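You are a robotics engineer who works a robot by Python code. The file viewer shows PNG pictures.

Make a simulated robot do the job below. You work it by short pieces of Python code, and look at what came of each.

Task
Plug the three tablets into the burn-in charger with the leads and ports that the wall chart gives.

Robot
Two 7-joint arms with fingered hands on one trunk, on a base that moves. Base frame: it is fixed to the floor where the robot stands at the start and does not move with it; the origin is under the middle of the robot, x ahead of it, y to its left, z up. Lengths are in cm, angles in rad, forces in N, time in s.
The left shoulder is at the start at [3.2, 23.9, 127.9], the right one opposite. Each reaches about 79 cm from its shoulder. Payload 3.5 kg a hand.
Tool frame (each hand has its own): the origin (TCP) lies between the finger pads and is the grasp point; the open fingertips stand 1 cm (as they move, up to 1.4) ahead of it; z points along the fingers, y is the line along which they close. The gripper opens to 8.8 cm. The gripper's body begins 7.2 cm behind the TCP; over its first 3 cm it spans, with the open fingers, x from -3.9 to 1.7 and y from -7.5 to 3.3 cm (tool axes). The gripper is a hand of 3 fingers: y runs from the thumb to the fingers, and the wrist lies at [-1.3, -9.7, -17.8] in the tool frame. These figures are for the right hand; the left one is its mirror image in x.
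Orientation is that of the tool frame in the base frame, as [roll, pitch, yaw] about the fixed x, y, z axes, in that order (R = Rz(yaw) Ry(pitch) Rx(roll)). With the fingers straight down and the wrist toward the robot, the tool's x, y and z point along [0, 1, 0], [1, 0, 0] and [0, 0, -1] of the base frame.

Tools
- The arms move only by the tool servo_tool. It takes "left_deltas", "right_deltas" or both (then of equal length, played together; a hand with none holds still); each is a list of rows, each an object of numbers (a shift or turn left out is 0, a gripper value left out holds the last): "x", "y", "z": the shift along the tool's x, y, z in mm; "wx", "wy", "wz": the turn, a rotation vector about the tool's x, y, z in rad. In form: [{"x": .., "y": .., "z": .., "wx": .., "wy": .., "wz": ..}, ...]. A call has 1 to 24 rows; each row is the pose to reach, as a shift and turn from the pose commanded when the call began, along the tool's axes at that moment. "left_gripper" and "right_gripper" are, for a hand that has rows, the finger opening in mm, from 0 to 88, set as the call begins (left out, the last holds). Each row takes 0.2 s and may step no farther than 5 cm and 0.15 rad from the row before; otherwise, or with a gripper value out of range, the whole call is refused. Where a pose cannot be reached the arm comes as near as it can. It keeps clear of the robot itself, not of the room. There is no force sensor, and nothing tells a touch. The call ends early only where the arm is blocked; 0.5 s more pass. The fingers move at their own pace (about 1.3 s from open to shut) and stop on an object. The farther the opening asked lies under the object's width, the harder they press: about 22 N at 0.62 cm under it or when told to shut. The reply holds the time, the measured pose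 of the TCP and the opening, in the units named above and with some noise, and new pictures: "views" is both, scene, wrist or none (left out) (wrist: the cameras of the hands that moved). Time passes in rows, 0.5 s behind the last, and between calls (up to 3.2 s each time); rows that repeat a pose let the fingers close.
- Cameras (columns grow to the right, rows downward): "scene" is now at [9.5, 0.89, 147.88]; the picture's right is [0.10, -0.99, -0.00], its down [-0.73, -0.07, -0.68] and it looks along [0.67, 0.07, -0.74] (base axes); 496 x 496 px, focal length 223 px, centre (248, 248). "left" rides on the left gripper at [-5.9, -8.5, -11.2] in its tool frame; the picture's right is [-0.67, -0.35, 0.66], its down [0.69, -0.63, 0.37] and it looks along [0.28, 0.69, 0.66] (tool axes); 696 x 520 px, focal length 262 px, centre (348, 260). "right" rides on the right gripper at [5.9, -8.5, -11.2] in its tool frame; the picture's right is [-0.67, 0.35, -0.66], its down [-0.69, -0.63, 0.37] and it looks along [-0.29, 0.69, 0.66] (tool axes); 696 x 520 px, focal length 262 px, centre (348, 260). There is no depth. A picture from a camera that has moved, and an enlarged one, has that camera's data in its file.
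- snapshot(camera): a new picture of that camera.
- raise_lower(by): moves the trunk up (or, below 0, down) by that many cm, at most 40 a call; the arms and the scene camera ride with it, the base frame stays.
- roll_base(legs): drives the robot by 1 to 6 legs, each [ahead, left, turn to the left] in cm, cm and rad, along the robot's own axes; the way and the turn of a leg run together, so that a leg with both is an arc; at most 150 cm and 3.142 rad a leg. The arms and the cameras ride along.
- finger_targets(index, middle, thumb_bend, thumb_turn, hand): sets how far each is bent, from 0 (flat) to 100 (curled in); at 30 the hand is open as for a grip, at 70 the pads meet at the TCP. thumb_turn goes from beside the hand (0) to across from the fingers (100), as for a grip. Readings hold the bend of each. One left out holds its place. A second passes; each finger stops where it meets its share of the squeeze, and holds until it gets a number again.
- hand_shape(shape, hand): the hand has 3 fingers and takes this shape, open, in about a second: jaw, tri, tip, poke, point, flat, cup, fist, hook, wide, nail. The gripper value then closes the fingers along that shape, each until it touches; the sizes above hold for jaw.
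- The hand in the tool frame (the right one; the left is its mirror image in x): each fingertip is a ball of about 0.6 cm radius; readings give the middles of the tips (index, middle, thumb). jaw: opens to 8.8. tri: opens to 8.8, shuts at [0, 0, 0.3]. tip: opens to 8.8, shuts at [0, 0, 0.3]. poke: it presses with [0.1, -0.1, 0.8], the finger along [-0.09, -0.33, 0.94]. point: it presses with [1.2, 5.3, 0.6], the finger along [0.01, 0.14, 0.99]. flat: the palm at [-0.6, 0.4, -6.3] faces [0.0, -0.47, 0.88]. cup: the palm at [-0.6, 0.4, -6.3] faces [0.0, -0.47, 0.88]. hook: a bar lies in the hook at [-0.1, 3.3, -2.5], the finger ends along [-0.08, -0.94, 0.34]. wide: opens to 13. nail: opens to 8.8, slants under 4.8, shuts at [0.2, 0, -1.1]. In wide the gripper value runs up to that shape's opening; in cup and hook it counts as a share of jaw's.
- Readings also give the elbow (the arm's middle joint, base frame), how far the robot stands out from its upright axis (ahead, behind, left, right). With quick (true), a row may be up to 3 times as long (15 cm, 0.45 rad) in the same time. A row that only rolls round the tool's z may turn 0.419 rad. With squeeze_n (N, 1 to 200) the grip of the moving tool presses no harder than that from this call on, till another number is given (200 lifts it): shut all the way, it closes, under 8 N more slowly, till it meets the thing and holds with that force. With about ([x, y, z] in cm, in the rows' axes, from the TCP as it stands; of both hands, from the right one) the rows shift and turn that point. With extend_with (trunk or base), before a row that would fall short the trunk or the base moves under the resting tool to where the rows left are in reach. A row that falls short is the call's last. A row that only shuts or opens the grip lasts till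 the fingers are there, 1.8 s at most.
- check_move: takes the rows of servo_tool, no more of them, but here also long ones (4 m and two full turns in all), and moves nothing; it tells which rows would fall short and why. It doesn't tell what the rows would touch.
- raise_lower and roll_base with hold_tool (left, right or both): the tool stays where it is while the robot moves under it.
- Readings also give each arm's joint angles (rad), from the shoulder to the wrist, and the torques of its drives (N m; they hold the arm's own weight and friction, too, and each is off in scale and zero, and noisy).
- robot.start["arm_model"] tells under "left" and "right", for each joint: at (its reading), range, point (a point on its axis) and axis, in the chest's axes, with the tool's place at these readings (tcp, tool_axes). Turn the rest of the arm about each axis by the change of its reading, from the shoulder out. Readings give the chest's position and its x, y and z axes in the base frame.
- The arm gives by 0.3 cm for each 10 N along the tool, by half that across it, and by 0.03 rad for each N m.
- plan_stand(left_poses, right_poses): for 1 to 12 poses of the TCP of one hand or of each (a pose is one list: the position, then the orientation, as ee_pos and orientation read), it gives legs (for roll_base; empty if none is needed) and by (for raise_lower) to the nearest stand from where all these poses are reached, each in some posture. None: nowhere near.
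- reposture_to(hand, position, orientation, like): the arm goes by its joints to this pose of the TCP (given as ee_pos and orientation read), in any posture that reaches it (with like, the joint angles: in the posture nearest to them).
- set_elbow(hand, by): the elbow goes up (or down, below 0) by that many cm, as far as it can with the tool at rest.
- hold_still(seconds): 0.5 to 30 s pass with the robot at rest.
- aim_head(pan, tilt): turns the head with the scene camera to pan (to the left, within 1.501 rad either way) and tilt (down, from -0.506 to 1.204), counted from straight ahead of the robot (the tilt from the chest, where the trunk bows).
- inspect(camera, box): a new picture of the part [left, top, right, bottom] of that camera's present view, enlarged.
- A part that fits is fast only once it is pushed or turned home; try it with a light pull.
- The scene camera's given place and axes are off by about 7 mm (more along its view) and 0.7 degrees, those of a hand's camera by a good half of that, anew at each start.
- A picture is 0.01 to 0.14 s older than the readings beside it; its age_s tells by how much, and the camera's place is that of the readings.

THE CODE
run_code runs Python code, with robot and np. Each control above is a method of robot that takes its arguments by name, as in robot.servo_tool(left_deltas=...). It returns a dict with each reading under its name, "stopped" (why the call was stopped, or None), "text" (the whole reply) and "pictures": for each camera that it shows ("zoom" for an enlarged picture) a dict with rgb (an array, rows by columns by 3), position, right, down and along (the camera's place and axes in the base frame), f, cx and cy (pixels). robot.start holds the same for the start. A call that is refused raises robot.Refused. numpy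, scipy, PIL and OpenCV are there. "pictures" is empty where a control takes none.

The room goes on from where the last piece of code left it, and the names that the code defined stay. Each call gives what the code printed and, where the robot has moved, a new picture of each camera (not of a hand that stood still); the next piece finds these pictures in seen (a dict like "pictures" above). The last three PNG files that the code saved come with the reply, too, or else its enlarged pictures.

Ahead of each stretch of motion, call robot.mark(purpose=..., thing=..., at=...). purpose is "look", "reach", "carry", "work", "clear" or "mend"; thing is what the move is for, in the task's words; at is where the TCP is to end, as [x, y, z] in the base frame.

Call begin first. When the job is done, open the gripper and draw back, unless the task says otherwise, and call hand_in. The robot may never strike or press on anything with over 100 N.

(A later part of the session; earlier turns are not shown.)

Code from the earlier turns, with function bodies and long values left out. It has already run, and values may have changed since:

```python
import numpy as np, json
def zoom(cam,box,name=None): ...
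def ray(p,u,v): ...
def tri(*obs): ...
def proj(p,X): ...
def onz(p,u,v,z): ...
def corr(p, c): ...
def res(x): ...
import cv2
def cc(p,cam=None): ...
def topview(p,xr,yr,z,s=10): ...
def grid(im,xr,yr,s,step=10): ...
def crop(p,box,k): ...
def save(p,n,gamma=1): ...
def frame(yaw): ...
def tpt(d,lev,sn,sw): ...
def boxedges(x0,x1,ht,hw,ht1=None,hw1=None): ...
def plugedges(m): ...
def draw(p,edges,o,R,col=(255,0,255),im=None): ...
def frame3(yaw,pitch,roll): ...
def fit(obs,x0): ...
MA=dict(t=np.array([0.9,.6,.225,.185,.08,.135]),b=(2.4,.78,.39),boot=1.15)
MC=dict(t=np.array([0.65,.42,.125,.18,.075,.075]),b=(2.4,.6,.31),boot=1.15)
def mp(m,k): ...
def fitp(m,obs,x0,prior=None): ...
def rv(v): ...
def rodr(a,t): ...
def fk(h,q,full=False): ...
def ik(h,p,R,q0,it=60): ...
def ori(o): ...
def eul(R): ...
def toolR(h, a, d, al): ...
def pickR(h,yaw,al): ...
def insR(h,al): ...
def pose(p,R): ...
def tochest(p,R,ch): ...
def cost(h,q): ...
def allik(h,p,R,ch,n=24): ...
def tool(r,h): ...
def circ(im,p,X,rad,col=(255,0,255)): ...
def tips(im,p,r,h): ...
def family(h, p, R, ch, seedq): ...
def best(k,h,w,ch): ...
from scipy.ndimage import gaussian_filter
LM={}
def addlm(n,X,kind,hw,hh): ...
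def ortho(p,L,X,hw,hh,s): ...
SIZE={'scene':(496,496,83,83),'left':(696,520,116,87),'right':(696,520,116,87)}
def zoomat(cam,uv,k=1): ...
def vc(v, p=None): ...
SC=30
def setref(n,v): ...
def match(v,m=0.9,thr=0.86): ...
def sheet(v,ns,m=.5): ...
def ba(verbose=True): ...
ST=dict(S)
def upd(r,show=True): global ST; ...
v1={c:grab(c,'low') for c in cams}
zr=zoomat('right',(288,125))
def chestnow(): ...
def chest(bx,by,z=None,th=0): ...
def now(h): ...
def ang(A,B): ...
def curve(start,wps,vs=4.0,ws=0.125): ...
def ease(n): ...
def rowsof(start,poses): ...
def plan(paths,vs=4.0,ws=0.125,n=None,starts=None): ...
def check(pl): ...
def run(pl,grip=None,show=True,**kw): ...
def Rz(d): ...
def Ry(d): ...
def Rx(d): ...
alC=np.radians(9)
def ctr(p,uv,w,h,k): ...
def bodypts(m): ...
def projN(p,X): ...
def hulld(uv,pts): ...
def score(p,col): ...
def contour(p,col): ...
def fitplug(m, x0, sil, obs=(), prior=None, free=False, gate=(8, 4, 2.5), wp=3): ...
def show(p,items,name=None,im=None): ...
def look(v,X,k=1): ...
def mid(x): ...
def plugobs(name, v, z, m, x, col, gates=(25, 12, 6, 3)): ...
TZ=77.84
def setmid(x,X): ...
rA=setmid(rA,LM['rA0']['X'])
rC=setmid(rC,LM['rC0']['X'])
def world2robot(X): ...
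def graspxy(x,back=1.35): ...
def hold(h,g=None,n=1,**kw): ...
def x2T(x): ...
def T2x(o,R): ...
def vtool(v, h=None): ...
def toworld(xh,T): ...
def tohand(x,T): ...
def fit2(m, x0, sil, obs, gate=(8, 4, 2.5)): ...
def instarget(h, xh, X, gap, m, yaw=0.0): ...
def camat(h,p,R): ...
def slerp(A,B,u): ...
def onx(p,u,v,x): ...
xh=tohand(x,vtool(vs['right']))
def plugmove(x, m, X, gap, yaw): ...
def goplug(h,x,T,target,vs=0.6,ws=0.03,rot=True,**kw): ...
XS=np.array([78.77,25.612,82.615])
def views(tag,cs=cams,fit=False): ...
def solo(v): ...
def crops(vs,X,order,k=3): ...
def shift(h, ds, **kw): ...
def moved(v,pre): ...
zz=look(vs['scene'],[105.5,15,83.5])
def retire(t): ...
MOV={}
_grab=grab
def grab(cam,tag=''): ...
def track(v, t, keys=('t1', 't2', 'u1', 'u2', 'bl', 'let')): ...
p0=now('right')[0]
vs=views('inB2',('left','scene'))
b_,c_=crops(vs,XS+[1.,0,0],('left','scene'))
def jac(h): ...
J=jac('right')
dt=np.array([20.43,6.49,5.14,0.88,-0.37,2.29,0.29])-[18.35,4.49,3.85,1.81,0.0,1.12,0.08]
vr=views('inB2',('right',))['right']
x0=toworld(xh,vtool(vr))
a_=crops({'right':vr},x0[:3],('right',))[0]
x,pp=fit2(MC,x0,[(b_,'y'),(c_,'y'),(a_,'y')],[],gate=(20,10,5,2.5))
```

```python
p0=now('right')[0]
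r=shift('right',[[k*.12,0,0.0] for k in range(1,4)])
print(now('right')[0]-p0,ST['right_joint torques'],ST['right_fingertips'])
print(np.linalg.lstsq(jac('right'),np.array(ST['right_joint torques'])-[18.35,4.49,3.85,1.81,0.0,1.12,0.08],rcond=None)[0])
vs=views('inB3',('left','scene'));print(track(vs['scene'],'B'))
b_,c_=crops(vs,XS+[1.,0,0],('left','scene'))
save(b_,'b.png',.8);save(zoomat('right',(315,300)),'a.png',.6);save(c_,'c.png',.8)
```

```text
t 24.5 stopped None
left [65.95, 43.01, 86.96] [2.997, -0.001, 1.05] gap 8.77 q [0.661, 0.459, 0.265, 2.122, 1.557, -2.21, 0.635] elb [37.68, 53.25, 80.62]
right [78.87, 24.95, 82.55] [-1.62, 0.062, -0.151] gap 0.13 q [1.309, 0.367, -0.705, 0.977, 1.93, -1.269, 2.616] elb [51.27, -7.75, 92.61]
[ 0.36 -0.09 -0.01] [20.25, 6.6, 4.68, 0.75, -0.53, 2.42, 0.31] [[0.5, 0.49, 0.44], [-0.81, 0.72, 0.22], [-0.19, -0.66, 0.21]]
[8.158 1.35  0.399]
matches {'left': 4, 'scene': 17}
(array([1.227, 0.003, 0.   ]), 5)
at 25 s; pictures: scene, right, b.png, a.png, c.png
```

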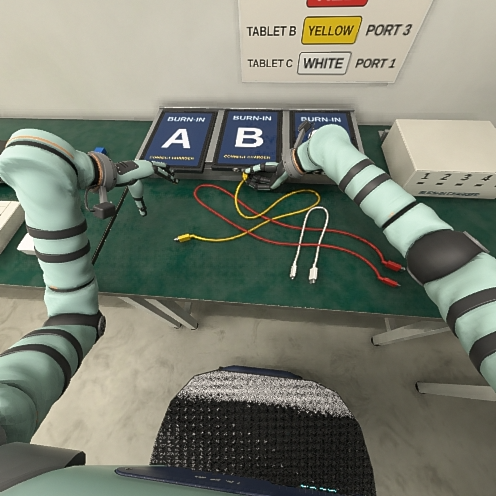

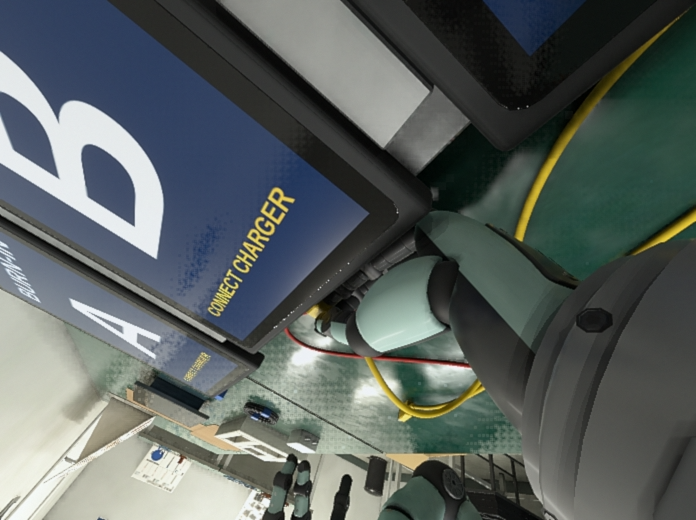

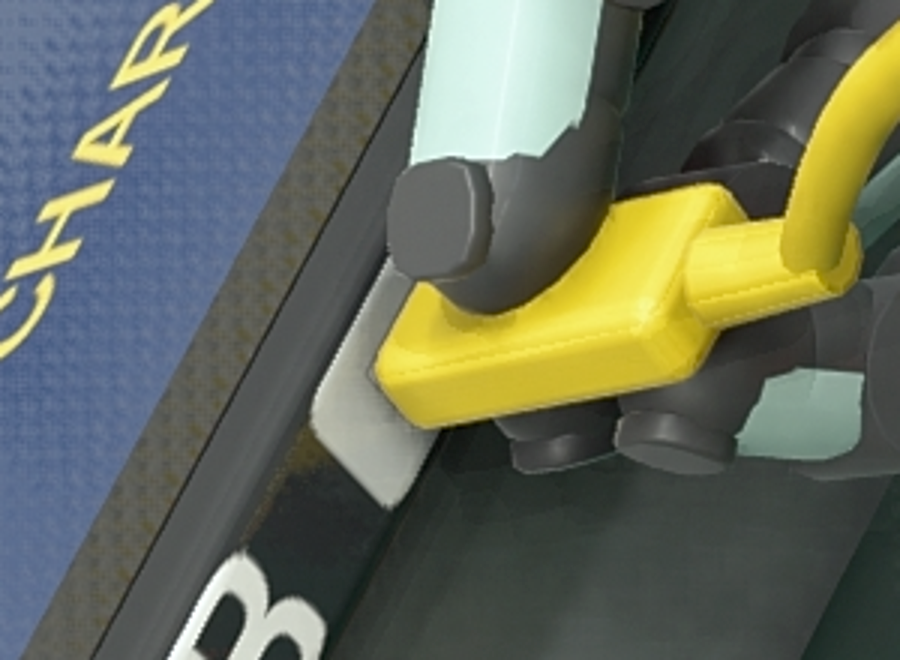

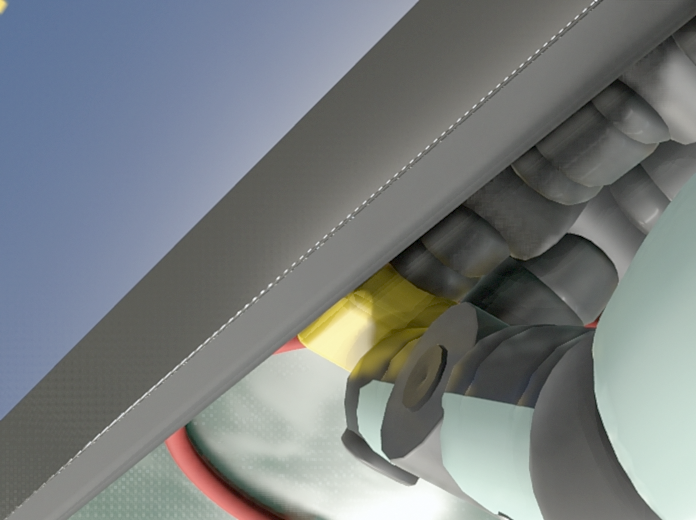

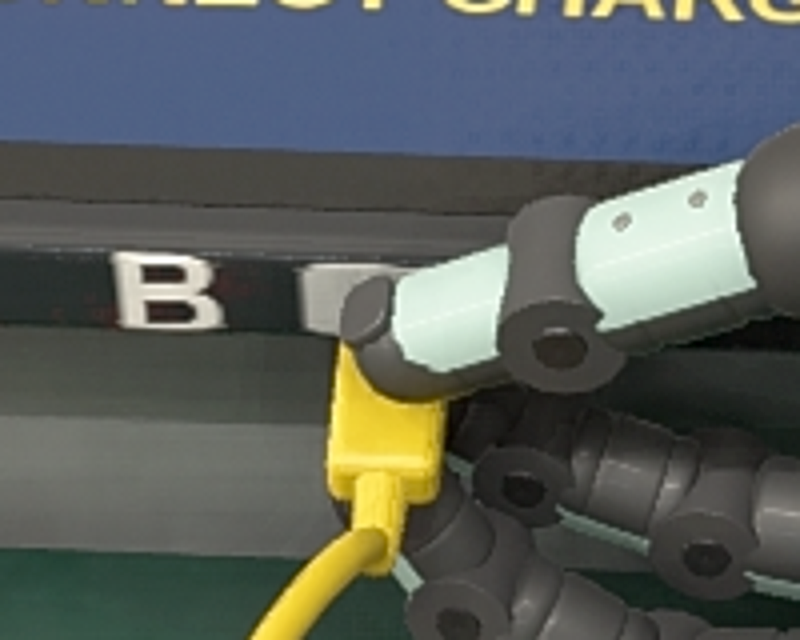

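```python
def force(h,t0): return np.linalg.lstsq(jac(h),np.array(ST[h+'_joint torques'])-t0,rcond=None)[0].round(1)
t0=np.array([18.35,4.49,3.85,1.81,0.0,1.12,0.08])
p0=now('right')[0]
r=shift('right',[[.15,0,0]],);print(now('right')[0]-p0,force('right',t0))
vs=views('inB4',('left',));b1=crops(vs,XS+[1.,0,0],('left',))[0]
r=shift('right',[[-.25,0,0],[-.5,0,0],[-.72,0,0]]);print(now('right')[0]-p0,force('right',t0))
vs=views('inB5',('left','scene'));print(track(vs['scene'],'B'));b2=crops(vs,XS+[1.,0,0],('left',))[0]
save(np.hstack([b1['rgb'],b2['rgb']]),'a.png',.8)
```

```text
t 25.0 stopped None
left [65.89, 43.01, 86.98] [2.997, -0.001, 1.05] gap 8.77 q [0.661, 0.459, 0.265, 2.122, 1.557, -2.21, 0.635] elb [37.68, 53.25, 80.62]
right [78.89, 24.94, 82.56] [-1.62, 0.061, -0.15] gap 0.13 q [1.311, 0.365, -0.703, 0.969, 1.932, -1.271, 2.609] elb [51.4, -7.68, 92.68]
[ 0.02 -0.01  0.01] [11.2  1.8  0.7]
matches {'left': 4}
t 25.9 stopped None
left [66.02, 43.11, 87.0] [2.999, 0.0, 1.052] gap 8.77 q [0.661, 0.459, 0.267, 2.124, 1.559, -2.211, 0.637] elb [37.68, 53.25, 80.62]
right [78.74, 25.04, 82.71] [-1.62, 0.059, -0.155] gap 0.06 q [1.299, 0.379, -0.71, 1.016, 1.916, -1.258, 2.639] elb [51.49, -7.74, 92.69]
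[-0.13  0.09  0.16] [-4.2 -2.  -1.3]
matches {'left': 3, 'scene': 17}
(array([1.227, 0.003, 0.   ]), 5)
at 26 s; pictures: scene, a.png
```

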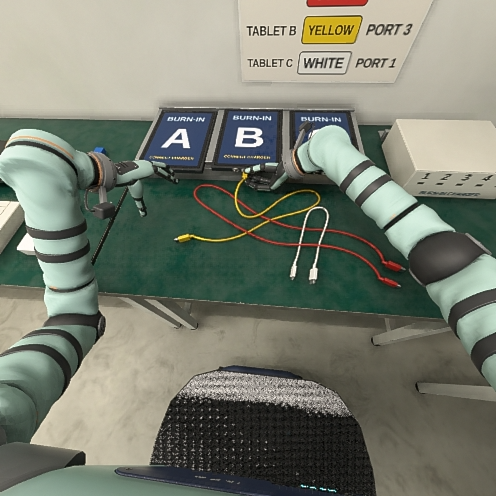

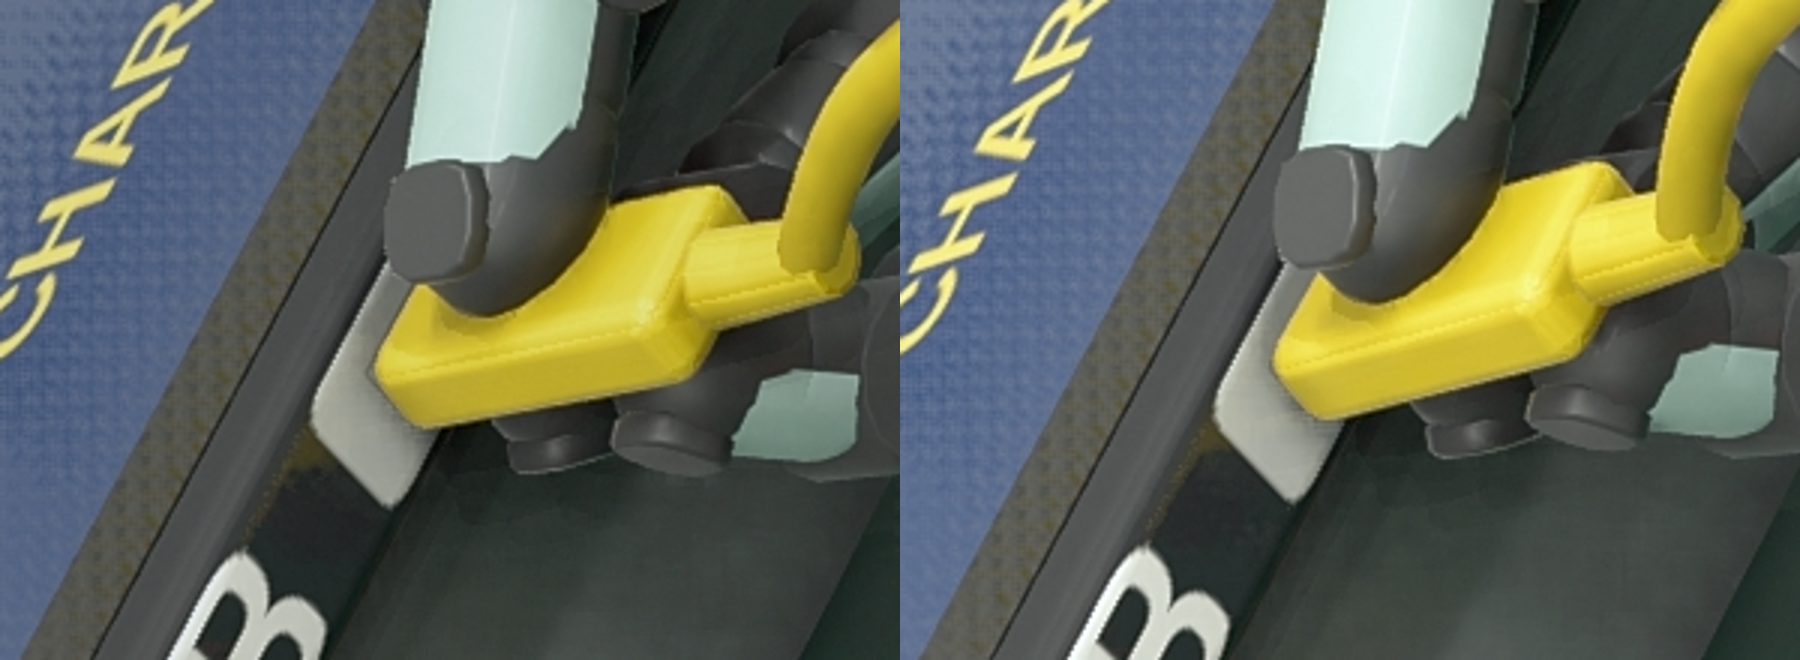

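```python
r=shift('right',[[-.17,-.03,-.1]]);print(now('right')[0]-p0,force('right',t0))
vs=views('inB6',('left','scene'));print(track(vs['scene'],'B'));b3=crops(vs,XS+[1.,0,0],('left',))[0]
save(np.hstack([b1['rgb'],b3['rgb']]),'a.png',.8)
```

```text
t 26.4 stopped None
left [66.03, 43.14, 86.98] [2.999, 0.0, 1.052] gap 8.77 q [0.661, 0.461, 0.267, 2.126, 1.559, -2.211, 0.637] elb [37.68, 53.25, 80.62]
right [78.6, 25.04, 82.55] [-1.619, 0.06, -0.159] gap 0.05 q [1.293, 0.384, -0.71, 1.028, 1.913, -1.255, 2.644] elb [51.51, -8.42, 92.26]
[-0.27  0.09  0.  ] [-9.6 -4.2 -2.4]
matches {'left': 3, 'scene': 17}
(array([1.227, 0.003, 0.   ]), 5)
at 26 s; pictures: scene, a.png
```

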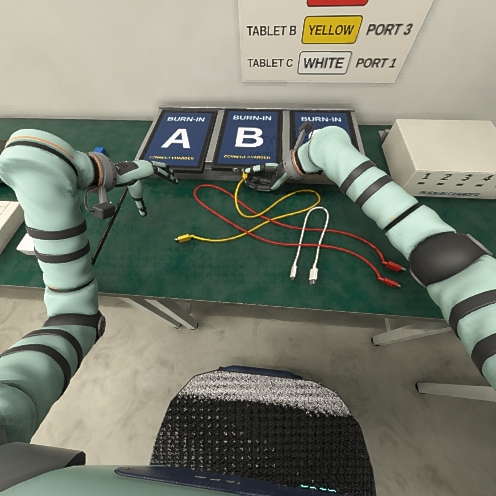

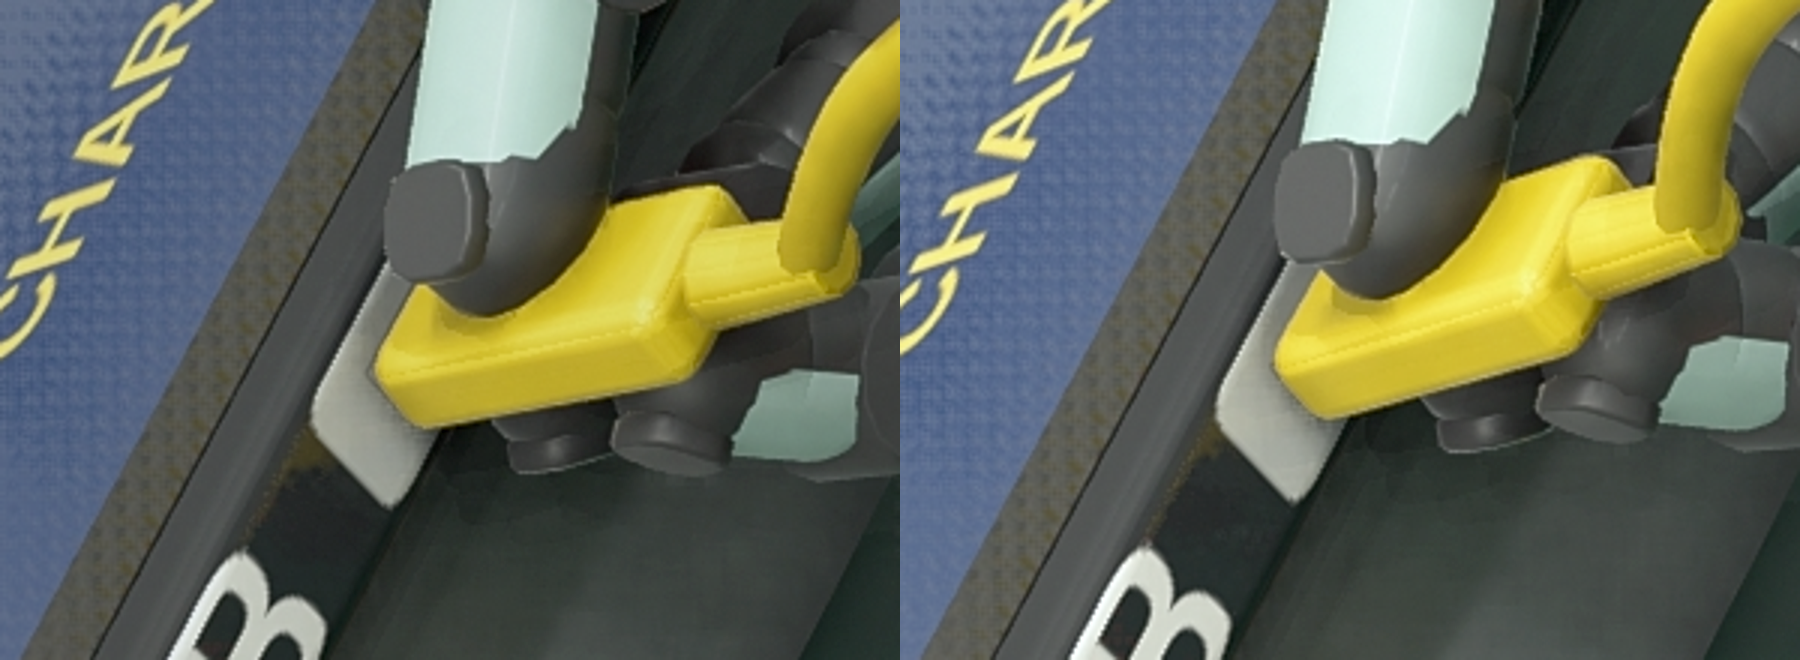

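```python
pR,RR_=now('right');Rw=pickR('right',2.8,np.radians(12))
Rmid=pickR('right',1.4,np.radians(15))
wr=[(pR+[-.6,-3,0.1],RR_),(pR+[-4,-9,4],slerp(RR_,Rmid,.15)),([67,-8,90],Rmid),([62,-24,88],Rw)]
check(plan({'right':wr}))
gL=graspxy(rC);RgL=pickR('left',rC[3],alC);print(gL)
check(plan({'left':[([62,20,89],None),([gL[0],gL[1]+1,86],RgL)]}))
for c,q,pts in family('left',[gL[0],gL[1],83],RgL,chestnow(),[1,.3,-1,1.6,1,-1.5,1.8]): print(round(c,2),q.round(2),pts[3].round(0),pts[5].round(0))
```

```text
27 rows: every row is in reach
right fingertips at the last pose, as now bent (base frame): [[61.6, -23.3, 87.7], [62.8, -23.7, 87.5], [61.5, -24.7, 87.7]]
[53.462 -7.122 78.413]
14 rows: left hand would fall short: row 11, 12, 13, 14 (row 11: the arm would meet the other arm; short by 3.7 cm and 0.035 rad; the last pose is in reach with the trunk moved by 10.0 cm; with extend_with the robot looks for a place from which the rows are in reach)
left fingertips at the last pose, as now bent (base frame): [[57.4, -8.7, 85.9], [58.0, -7.4, 85.6], [48.5, -4.3, 86.0]]
0.43 [ 1.86  0.03 -1.42  1.53  1.3  -1.52  2.12] [ 52.  28. 104.] [ 46.   0. 100.]
0.38 [ 1.64 -0.02 -1.24  1.53  1.2  -1.73  2.03] [51. 29. 98.] [ 46.   0. 100.]
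0.32 [ 1.5  -0.08 -1.12  1.52  1.11 -1.86  1.95] [49. 28. 94.] [ 46.   0. 100.]
0.25 [ 1.37 -0.15 -1.01  1.52  1.02 -1.95  1.86] [47. 28. 91.] [ 46.   0. 100.]
0.18 [ 1.27 -0.22 -0.93  1.51  0.92 -2.    1.77] [45. 27. 89.] [ 46.   0. 100.]
0.07 [ 1.12 -0.33 -0.82  1.51  0.74 -2.05  1.61] [42. 25. 87.] [ 46.   0. 100.]
at 26 s; pictures: scene
```

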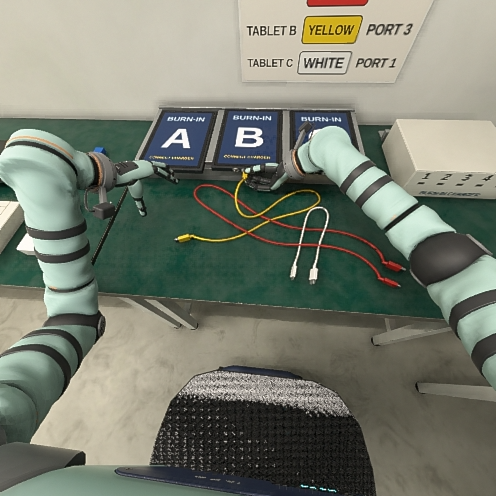

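```python
robot.mark(purpose='clear',thing='yellow lead, small plug in tablet B',at=[62,-24,88])
r=hold('right',20)
pR,RR_=now('right')
wr=[(pR+[-.6,-3,0.1],RR_),(pR+[-4,-9,4],slerp(RR_,Rmid,.15)),([67,-8,90],Rmid),([62,-24,88],Rw)]
r=run(plan({'right':wr},ws=0.134))
vs=views('afterB');print(track(vs['scene'],'B'))
b_,c_=crops(vs,XS+[0.,0,0],('left','scene'))
save(b_,'a.png',.8)
check(plan({'left':[([62,20,89],None),([gL[0],gL[1]+.5,84],RgL)]}))
```

```text
t 27.6 stopped None
left [66.0, 43.13, 87.01] [2.999, 0.0, 1.052] gap 8.77 q [0.661, 0.461, 0.267, 2.128, 1.559, -2.211, 0.639] elb [37.68, 53.25, 80.62]
right [78.36, 24.99, 82.4] [-1.62, 0.061, -0.154] gap 2.09 q [1.292, 0.384, -0.712, 1.03, 1.913, -1.257, 2.646] elb [51.36, -8.56, 92.47]
t 34.4 stopped None
left [66.0, 43.02, 87.06] [2.999, -0.001, 1.052] gap 8.77 q [0.658, 0.454, 0.267, 2.121, 1.55, -2.208, 0.628] elb [37.76, 53.1, 81.14]
right [61.97, -24.02, 87.97] [3.137, -0.212, 2.796] gap 2.09 q [0.716, 1.34, -0.168, 1.386, 2.677, -2.03, -0.307] elb [34.87, -33.79, 100.16]
matches {'scene': 22, 'left': 7, 'right': 11}
(array([1.227, 0.003, 0.   ]), 5)
14 rows: every row is in reach
left fingertips at the last pose, as now bent (base frame): [[57.4, -9.0, 83.9], [58.0, -7.8, 83.6], [48.5, -4.6, 83.9]]
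at 34 s; pictures: scene, right, a.png
```

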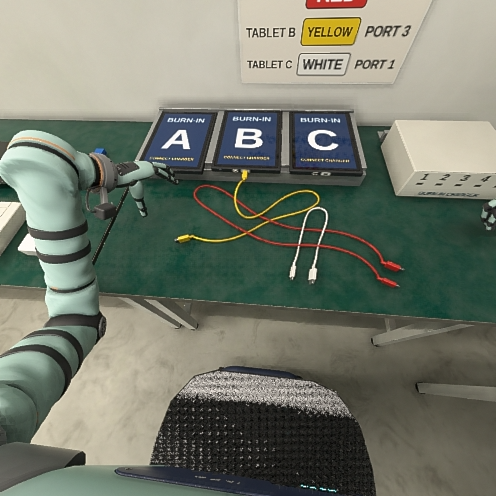

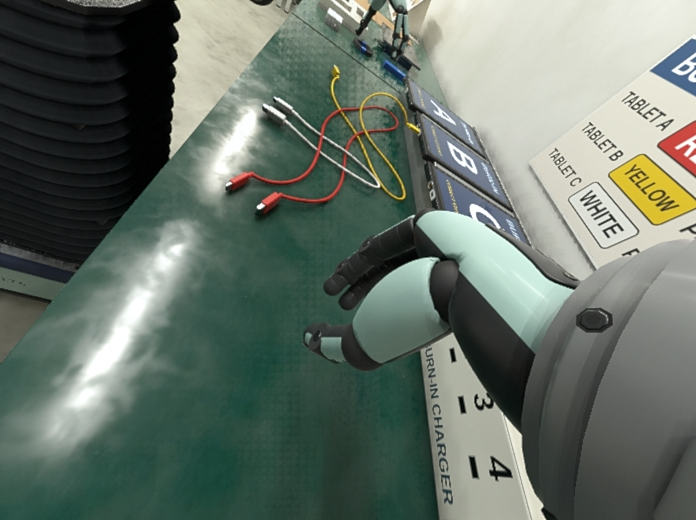

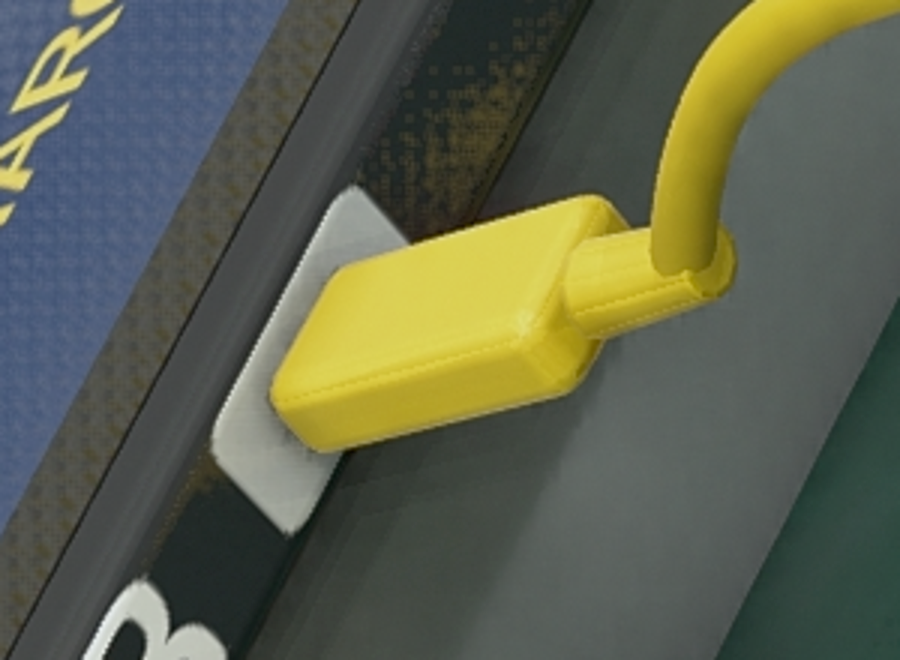

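```python
def layout(v,name='a.png',xr=(44,86),yr=(-40,55),z=None):
    pc=vc(v);cs=np.array([proj(pc,[x,y,TZ]) for x in xr for y in yr]);lo=np.clip(cs.min(0),0,495);hi=np.clip(cs.max(0),0,495)
    s=12;out=None
    for l in np.arange(lo[0],hi[0],130):
        for t in np.arange(lo[1],hi[1],130):
            l_=int(min(l,496-140));t_=int(min(t,496-140));p=zoom('scene',[l_,t_,l_+140,t_+140])
            im=topview(vc(v,p),xr,yr,TZ+.2,s);m=topview(dict(vc(v,p),rgb=np.full_like(p['rgb'],255)),xr,yr,TZ+.2,s)[...,0]>250
            if out is None: out=im.copy()
            out[m]=im[m]
    save(grid(out,xr,yr,s),name)
TZ=78.0
zsr=look(vs['scene'],mid(rC));zrr=look(vs['right'],mid(rC))
for v,z in ((vs['scene'],zsr),(vs['right'],zrr)): print(plugobs('rC0',v,z,MC,rC,'r'),plugobs('rA0',v,z,MA,rA,'r'))
ba()
for n in ('yC0','yA0','rA0','rC0'): print(n,LM[n]['X'])
rC=setmid(rC,LM['rC0']['X']);rA=setmid(rA,LM['rA0']['X'])
rC=fitplug(MC,rC,[(vc(vs['scene'],zsr),'r'),(vc(vs['right'],zrr),'r'),(vc(v1['right'],zr),'r')],gate=(10,6,3));print(rC,mid(rC))
layout(vs['scene']);_=show(vc(vs['right'],zrr),[(MC,rC),(MA,rA)],'b.png')
```

```text
(array([ 1.8, -2.3]), 193, np.float64(0.34)) (array([ 1.4, -3. ]), 205, np.float64(0.4))
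(array([ 2.3, -7.8]), 252, np.float64(1.01)) (array([ 3.8, -8.4]), 250, np.float64(1.24))
rms 0.53 views 42 stands {0: [-0.018, -0.007, -0.0], 1: [0.003, -0.0, 0.0]}
scene [-0.483 -0.661 -0.42  -0.002 -0.009  0.002] sd [0.05 0.04 0.05]
left [-0.268  0.059 -0.343 -0.001 -0.    -0.006] sd [0.03 0.04 0.04]
right [ 0.427 -0.069  0.096  0.004  0.001 -0.01 ] sd [0.02 0.02 0.04]
Aport [78.44 45.93 82.63] [0.05 0.05 0.03]
Bport [78.77 25.54 82.63] [0.04 0.04 0.03]
Cport [80.22  4.98 82.63] [0.04 0.04 0.03]
p1 [ 78.29 -17.12  82.66] [0.05 0.05 0.04]
p2 [ 78.35 -21.52  82.66] [0.05 0.05 0.04]
p3 [ 78.42 -25.93  82.66] [0.05 0.05 0.04]
p4 [ 78.49 -30.34  82.65] [0.06 0.05 0.04]
yC0 [64.11  40.234 78.625]
yA0 [60.541 38.412 78.825]
rA0 [57.233 -8.482 78.822]
rC0 [53.482 -7.11  78.638]
n [192, 250, 449] rms [np.float64(0.42), np.float64(0.83), np.float64(0.6)] pts []
[52.953 -8.312 78.639 -1.988 -0.007  0.019] [53.48  -7.123 78.63 ]
at 34 s; pictures: a.png, b.png
```

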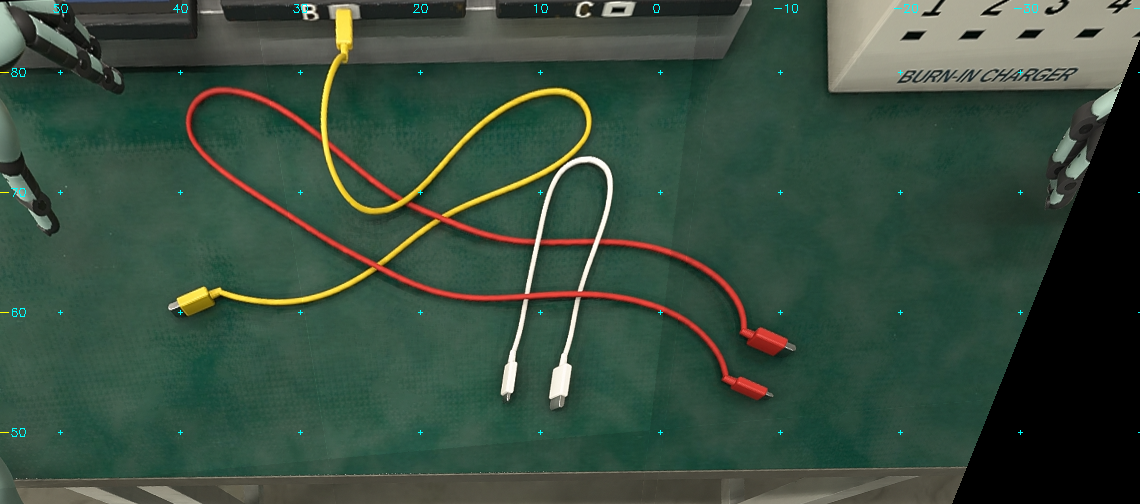

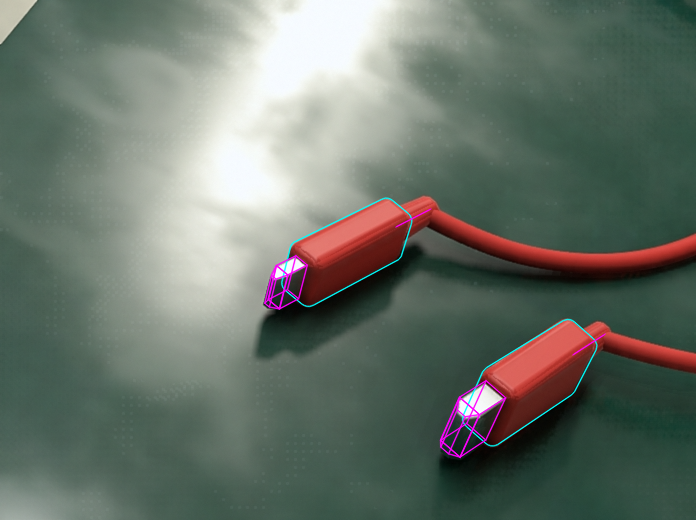

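```python
TZ=78.05
gL=graspxy(rC);RgL=pickR('left',rC[3],alC)
robot.mark(purpose='reach',thing='red lead, small plug',at=[float(gL[0]),float(gL[1]),79.15])
pl=plan({'left':[([62,20,89],None),([gL[0]+.5,gL[1]+2,86],RgL),([gL[0],gL[1],81.7],RgL)]});check(pl)
r=run(pl,grip={'left':17});print(ST['left_fingertips'])
vs=views('hovrC',('left','right'))
zl_=look(vs['left'],mid(rC)+[0,0,1]);zr_=look(vs['right'],mid(rC)+[0,0,1.5])
print(plugobs('rC0',vs['left'],zl_,MC,rC,'r'),plugobs('rC0',vs['right'],zr_,MC,rC,'r'),plugobs('rA0',vs['right'],zr_,MA,rA,'r'))
for v in vs.values(): solo(v)
print(vtool(vs['left'])[0],gL)
save(np.hstack([tips(show(vc(vs[c],z),[(MC,rC)]),vc(vs[c],z),ST,'left') for c,z in (('left',zl_),('right',zr_))]),'a.png',.8)
```

```text
15 rows: every row is in reach
left fingertips at the last pose, as now bent (base frame): [[57.4, -9.5, 81.6], [58.1, -8.3, 81.3], [48.6, -5.0, 81.6]]
t 36.4 stopped stopped in row 8 (left hand): the arm was blocked; the commanded pose is now the measured one
left [61.76, 20.08, 89.02] [3.003, -0.009, 1.058] gap 1.57 q [0.923, 0.223, -0.384, 2.213, 1.253, -2.391, 1.297] elb [44.2, 42.69, 82.83]
right [61.99, -23.95, 88.12] [3.139, -0.21, 2.795] gap 2.09 q [0.719, 1.344, -0.168, 1.388, 2.679, -2.03, -0.302] elb [34.92, -33.82, 99.92]
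STOPPED t: 36.4
left_ee_pos: [61.76, 20.08, 89.02]
left_orientation: [3.003, -0.009, 1.058]
left_finger_gap: 1.57
left_shape: jaw
left_bend: [62.0, 63.0, 63.0, 100.0]
left_fingertips: [[-0.53, 1.39, 0.35], [0.9, 1.34, 0.32], [-0.02, -1.54, 0.3]]
left_joint angles: [0.923, 0.223, -0.384, 2.213, 1.253, -2.391, 1.297]
left_joint torques: [9.58, -2.19, 2.5, 2.55, -0.2, 0.18, 0.04]
left_elbow: [44.2, 42.69, 82.83]
right_ee_pos: [61.99, -23.95, 88.12]
right_orientation: [3.139, -0.21, 2.795]
right_finger_gap: 2.09
right_shape: jaw
right_bend: [61.0, 62.0, 60.0, 100.0]
right_fingertips: [[0.54, 1.58, 0.32], [-0.92, 1.57, 0.27], [-0.01, -1.63, 0.15]]
right_joint angles: [0.719, 1.344, -0.168, 1.388, 2.679, -2.03, -0.302]
right_joint torques: [9.73, 12.21, 3.87, 0.6, 0.34, 0.3, -0.01]
right_elbow: [34.92, -33.82, 99.92]
left joints allow a turn about the tool's z of: [2.443, -0.698]
trunk travel left (down, up): [-14.0, 31.5]
robot x, y, heading: [13.41, 17.69, -0.001]
stands out: [55.7, 25.2, 32.3, 59.2]
chest position: [18.24, 17.51, 105.61]
chest axes: [[0.9657, 0.0018, -0.2595], [-0.0015, 1.0, 0.0011], [0.2595, -0.0007, 0.9657]]
head pan, tilt: [0.099, 0.798]
stopped in row 8 (left hand): the arm was blocked; the commanded pose is now the measured one
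[[-0.53, 1.39, 0.35], [0.9, 1.34, 0.32], [-0.02, -1.54, 0.3]]
matches {'left': 14, 'right': 15}
(array([-1.2, 30. ]), 76, np.float64(1.75)) (array([1.8, 1.5]), 228, np.float64(0.92)) (array([-0.1,  1.7]), 246, np.float64(1.31))
[61.703 20.109 89.134] [53.497 -7.078 78.63 ]
at 36 s; pictures: scene, left, a.png
```

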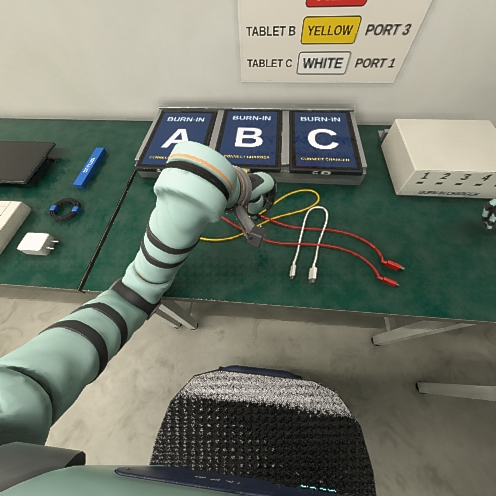

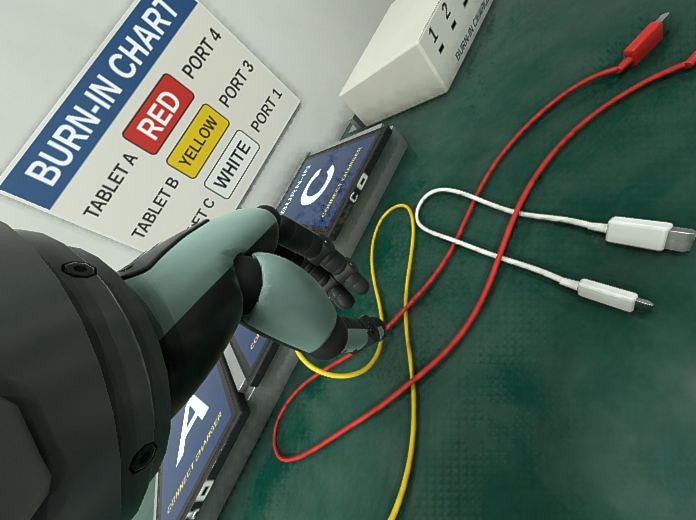

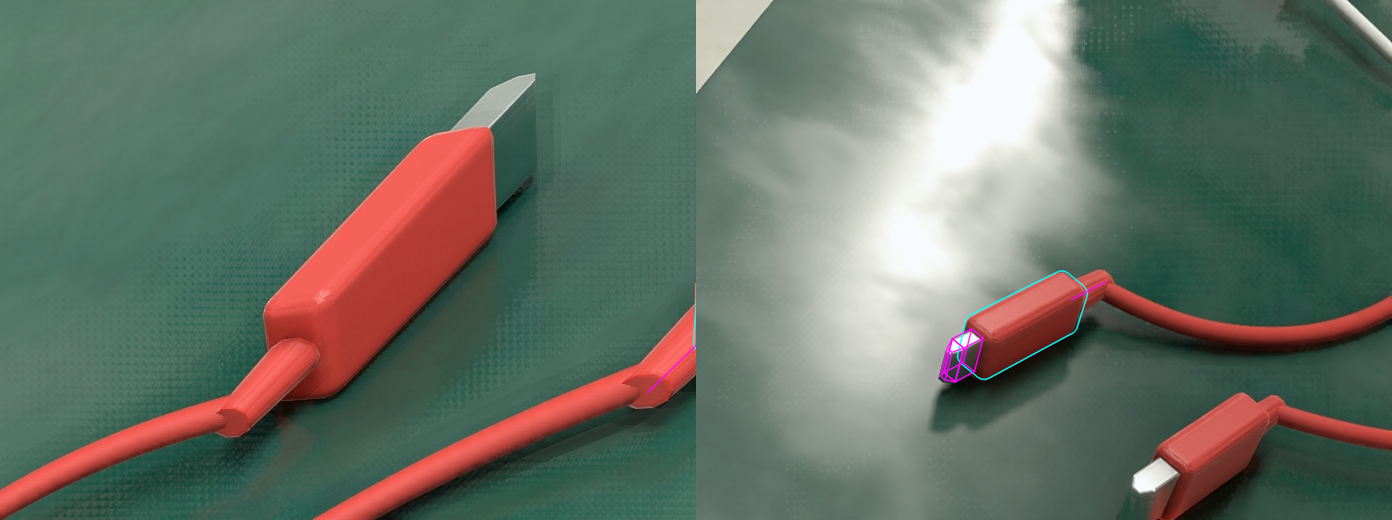

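```python
del vs['left']['obs']['rC0'];solo(vs['left'])
def clear(pts):
    # least distance of upper arm and forearm axis to the table slab
    seg=np.concatenate([np.linspace(pts[i],pts[i+1],8) for i in (2,3,4)])
    return np.hypot(np.maximum(46.9-seg[:,0],0),np.maximum(seg[:,2]-TZ,0)).min()
def armpts(h,q):
    ch=chestnow();p,R,pts,_=fk(h,q,True);return ch[0]+ch[1]@p,ch[1]@R,pts@ch[1].T+ch[0]
def simulate(h,poses,q=None,out=True):
    ch=chestnow();q=np.array(ST[h+'_joint angles'] if q is None else q,float);res=[]
    for p,R in poses:
        q,e=ik(h,*tochest(p,R,ch),q,30);pts=armpts(h,q)[2];res.append((q,pts[3],clear(pts),e))
    if out:
        for q_,el,c,e in res[::max(1,len(res)//8)]+[res[-1]]: print(' ',q_.round(2),el.round(0),'clear %.1f'%c,'err %.3f'%e)
    return res
print('now',clear(armpts('left',np.array(ST['left_joint angles']))[2]),armpts('left',np.array(ST['left_joint angles']))[2][3])
print('replay');_=simulate('left',pl[1]['left'][:7],q=[0.658,0.454,0.267,2.121,1.55,-2.208,0.628])
def jpath(h,q1,n=11):
    q0=np.array(ST[h+'_joint angles'])
    for u in np.linspace(0,1,n):
        p,R,pts=armpts(h,q0+(np.array(q1)-q0)*u);print(' ',p.round(1),R[:,2].round(2),pts[3].round(0),'clear %.1f'%clear(pts))
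fam=family('left',[gL[0],gL[1]+1,85],RgL,chestnow(),[1,.3,-1,1.6,1,-1.5,1.8])
for c,q,pts in fam: print(round(c,2),q.round(2),pts[3].round(0))
jpath('left',fam[0][1])
```

```text
now 5.623422942330771 [44.012 42.815 82.875]
replay
  [ 0.68  0.44  0.22  2.13  1.52 -2.22  0.68] [38. 52. 81.] clear 7.9 err 0.000
  [ 0.71  0.41  0.13  2.18  1.48 -2.24  0.78] [39. 51. 81.] clear 7.5 err 0.000
  [ 0.75  0.37  0.02  2.21  1.43 -2.28  0.9 ] [40. 49. 81.] clear 7.0 err 0.000
  [ 0.8   0.32 -0.1   2.23  1.37 -2.31  1.01] [41. 47. 82.] clear 6.4 err 0.000
  [ 0.84  0.27 -0.2   2.23  1.31 -2.35  1.11] [42. 45. 82.] clear 5.9 err 0.000
  [ 0.88  0.2  -0.31  2.21  1.24 -2.37  1.19] [43. 43. 82.] clear 5.5 err 0.000
  [ 0.92  0.12 -0.4   2.16  1.18 -2.4   1.29] [43. 40. 82.] clear 5.5 err 0.000
  [ 0.92  0.12 -0.4   2.16  1.18 -2.4   1.29] [43. 40. 82.] clear 5.5 err 0.000
0.5 [ 1.9   0.1  -1.41  1.59  1.35 -1.52  2.11] [ 52.  29. 106.]
0.43 [ 1.67  0.03 -1.21  1.59  1.26 -1.76  2.03] [ 52.  30. 100.]
0.36 [ 1.52 -0.04 -1.08  1.59  1.18 -1.91  1.96] [50. 29. 95.]
0.29 [ 1.4  -0.11 -0.98  1.58  1.09 -2.01  1.88] [48. 28. 92.]
0.22 [ 1.31 -0.18 -0.9   1.58  1.01 -2.07  1.8 ] [46. 27. 90.]
0.11 [ 1.17 -0.29 -0.79  1.57  0.86 -2.13  1.66] [43. 26. 87.]
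  [61.6 20.1 89.3] [ 0.13 -0.06 -0.99] [44. 43. 83.] clear 5.6
  [60.4 15.  90.3] [ 0.09 -0.12 -0.99] [46. 41. 85.] clear 6.8
  [58.9 10.5 90.9] [ 0.05 -0.16 -0.99] [48. 40. 87.] clear 8.8
  [57.1  6.5 91. ] [ 0.01 -0.18 -0.98] [49. 39. 89.] clear 11.0
  [55.3  3.2 90.8] [-0.03 -0.18 -0.98] [50. 37. 91.] clear 13.3
  [53.7  0.5 90.1] [-0.07 -0.18 -0.98] [51. 36. 94.] clear 15.7
  [52.5 -1.7 89.2] [-0.09 -0.17 -0.98] [52. 34. 96.] clear 18.2
  [51.7 -3.4 88.1] [-0.1  -0.15 -0.98] [53. 33. 99.] clear 20.7
  [51.6 -4.6 86.9] [-0.1  -0.14 -0.98] [ 53.  32. 101.] clear 23.2
  [52.2 -5.5 85.8] [-0.09 -0.14 -0.99] [ 53.  31. 104.] clear 25.2
  [53.5 -6.1 85. ] [-0.06 -0.14 -0.99] [ 52.  29. 106.] clear 24.3
at 36 s; pictures: none, as the robot has not moved
```

```python
fam=family('left',[gL[0],gL[1],82.3],RgL,chestnow(),[1,.3,-1,1.6,1,-1.5,1.8]);q1=(fam[0][1]+fam[1][1])/2
jpath('left',q1,6)
robot.mark(purpose='reach',thing='red lead, small plug',at=[float(gL[0]),float(gL[1]),79.15])
r=upd(robot.reposture_to(hand='left',position=[float(gL[0]),float(gL[1]),82.3],orientation=list(map(float,eul(RgL))),like=list(map(float,q1))))
print(ST['left_fingertips'])
vs=views('hovrC',('left','right'))
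zl_=look(vs['left'],mid(rC)+[0,0,1]);zr_=look(vs['right'],mid(rC)+[0,0,1.5])
print(plugobs('rC0',vs['left'],zl_,MC,rC,'r'),plugobs('rC0',vs['right'],zr_,MC,rC,'r'))
for v in vs.values(): solo(v)
print(vtool(vs['left'])[0],gL)
save(np.hstack([tips(show(vc(vs[c],z),[(MC,rC)]),vc(vs[c],z),ST,'left') for c,z in (('left',zl_),('right',zr_))]),'a.png',.8)
```

```text
[61.6 20.1 89.3] [ 0.13 -0.06 -0.99] [44. 43. 83.] clear 5.6
  [59.4 11.  89.9] [ 0.04 -0.15 -0.99] [47. 40. 86.] clear 7.9
  [56.4  3.7 89.2] [-0.04 -0.17 -0.98] [49. 37. 89.] clear 11.4
  [53.7 -1.6 87.4] [-0.09 -0.17 -0.98] [51. 34. 93.] clear 15.1
  [52.4 -5.2 84.8] [-0.1  -0.15 -0.98] [51. 31. 97.] clear 19.0
  [53.2 -7.3 82.3] [-0.06 -0.14 -0.99] [ 51.  29. 101.] clear 21.6
t 37.3 stopped stopped (left hand): the arm was blocked; the commanded pose is now the measured one
left [61.55, 18.62, 89.06] [3.009, 0.012, 1.044] gap 1.57 q [0.939, 0.215, -0.407, 2.192, 1.25, -2.367, 1.309] elb [43.95, 42.62, 82.91]
right [61.99, -24.0, 88.09] [3.137, -0.21, 2.796] gap 2.09 q [0.721, 1.344, -0.169, 1.388, 2.677, -2.03, -0.302] elb [34.92, -33.82, 99.92]
[[-0.53, 1.39, 0.35], [0.9, 1.34, 0.32], [-0.02, -1.54, 0.3]]
matches {'left': 13, 'right': 14}
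(array([-2.7,  3.4]), 281, np.float64(0.64)) (array([0.4, 1. ]), 236, np.float64(0.94))
[61.504 18.558 89.023] [53.497 -7.078 78.63 ]
at 37 s; pictures: scene, left, a.png
```

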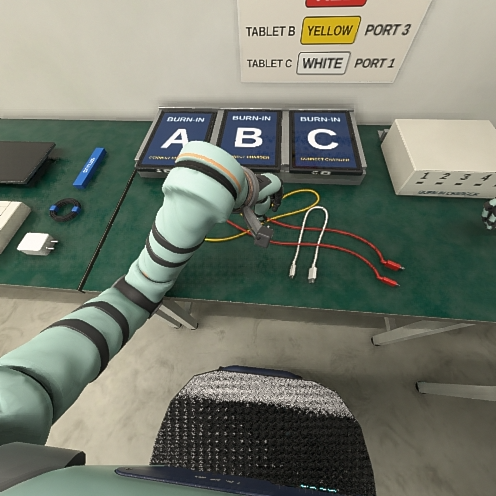

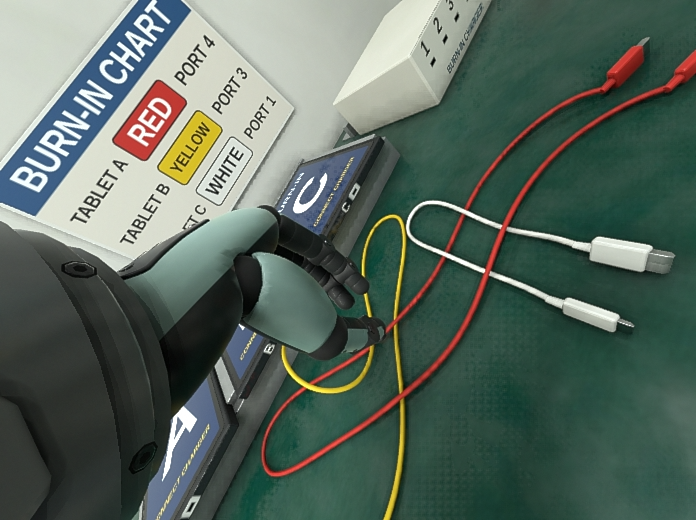

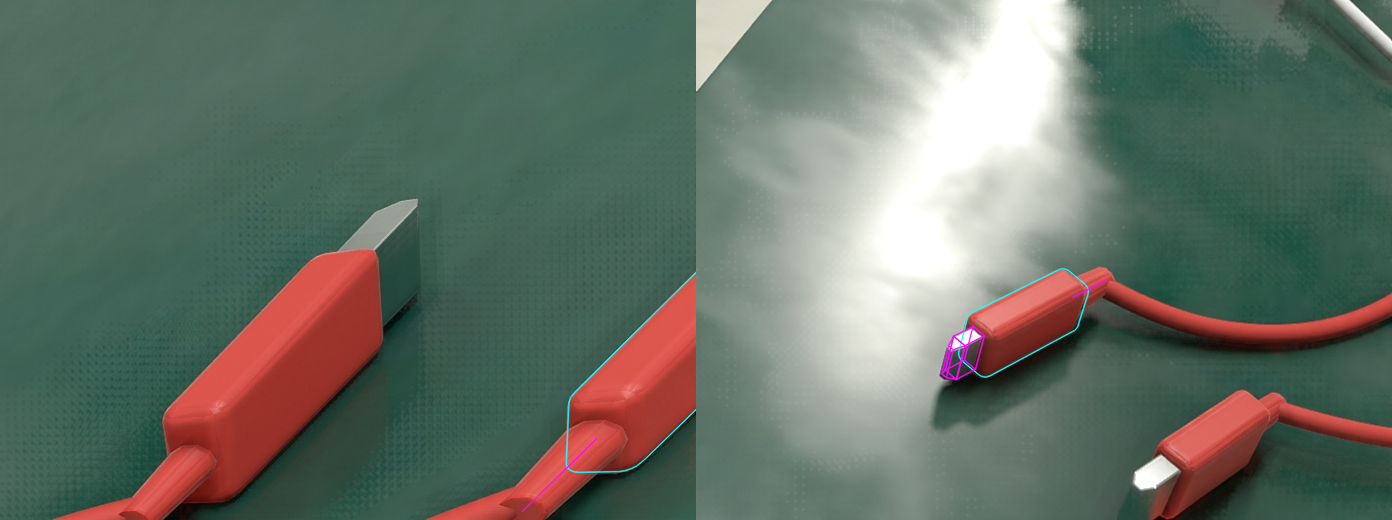

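```python
robot.mark(purpose='mend',thing='left elbow off the table edge',at=[61.5,18.6,93])
r=upd(robot.raise_lower(by=4));print(ST['chest position'],ST['left_joint torques'])
print('now',clear(armpts('left',np.array(ST['left_joint angles']))[2]))
fam=family('left',[gL[0],gL[1],86.3],RgL,chestnow(),[1,.3,-1,1.6,1,-1.5,1.8]);q1=(fam[0][1]+fam[1][1])/2
print(q1);jpath('left',q1,21)
```

```text
t 38.4 stopped None
left [61.8, 18.71, 92.78] [3.01, 0.016, 1.049] gap 1.58 q [1.068, 0.541, -0.661, 2.136, 1.258, -1.962, 1.398] elb [46.53, 50.3, 94.63]
right [62.16, -24.01, 91.88] [3.137, -0.217, 2.798] gap 2.09 q [0.794, 1.337, -0.356, 1.306, 2.683, -1.972, -0.386] elb [34.67, -33.39, 105.45]
[16.77, 17.39, 110.05] [11.39, 2.16, 4.68, 2.39, -0.21, 0.03, 0.11]
now 16.669481195047016
[ 1.677  0.006 -1.349  1.484  1.21  -1.537  1.993]
  [61.7 18.6 93.2] [ 0.11 -0.08 -0.99] [47. 50. 95.] clear 16.7
  [61.4 16.9 93. ] [ 0.08 -0.1  -0.99] [47. 49. 95.] clear 17.0
  [61.1 15.1 92.8] [ 0.06 -0.12 -0.99] [48. 48. 95.] clear 17.4
  [60.8 13.4 92.6] [ 0.04 -0.13 -0.99] [48. 47. 96.] clear 17.8
  [60.4 11.8 92.4] [ 0.02 -0.14 -0.99] [49. 46. 96.] clear 18.3
  [59.9 10.2 92.1] [-0.   -0.15 -0.99] [49. 45. 97.] clear 18.8
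  [59.5  8.6 91.9] [-0.02 -0.16 -0.99] [50. 44. 97.] clear 19.3
  [59.   7.1 91.6] [-0.04 -0.16 -0.99] [50. 42. 98.] clear 19.8
  [58.5  5.6 91.3] [-0.05 -0.17 -0.98] [50. 41. 98.] clear 20.3
  [57.9  4.2 91. ] [-0.07 -0.17 -0.98] [51. 40. 99.] clear 20.9
  [57.4  2.8 90.6] [-0.08 -0.17 -0.98] [ 51.  39. 100.] clear 21.5
  [56.9  1.5 90.2] [-0.09 -0.17 -0.98] [ 51.  38. 100.] clear 22.1
  [56.3  0.3 89.9] [-0.09 -0.17 -0.98] [ 51.  37. 101.] clear 22.7
  [55.8 -0.8 89.4] [-0.1  -0.16 -0.98] [ 51.  36. 101.] clear 23.3
  [55.3 -1.9 89. ] [-0.1  -0.16 -0.98] [ 51.  35. 102.] clear 23.9
  [54.9 -3.  88.6] [-0.1  -0.16 -0.98] [ 51.  34. 103.] clear 24.5
  [54.4 -3.9 88.1] [-0.1  -0.16 -0.98] [ 51.  33. 103.] clear 25.1
  [54.1 -4.9 87.7] [-0.09 -0.15 -0.98] [ 51.  32. 104.] clear 25.7
  [53.7 -5.7 87.2] [-0.08 -0.15 -0.99] [ 51.  31. 104.] clear 26.0
  [53.5 -6.5 86.7] [-0.08 -0.15 -0.99] [ 50.  30. 105.] clear 26.1
  [53.2 -7.3 86.3] [-0.06 -0.14 -0.99] [ 50.  29. 106.] clear 25.6
at 38 s; pictures: scene, right, left
```

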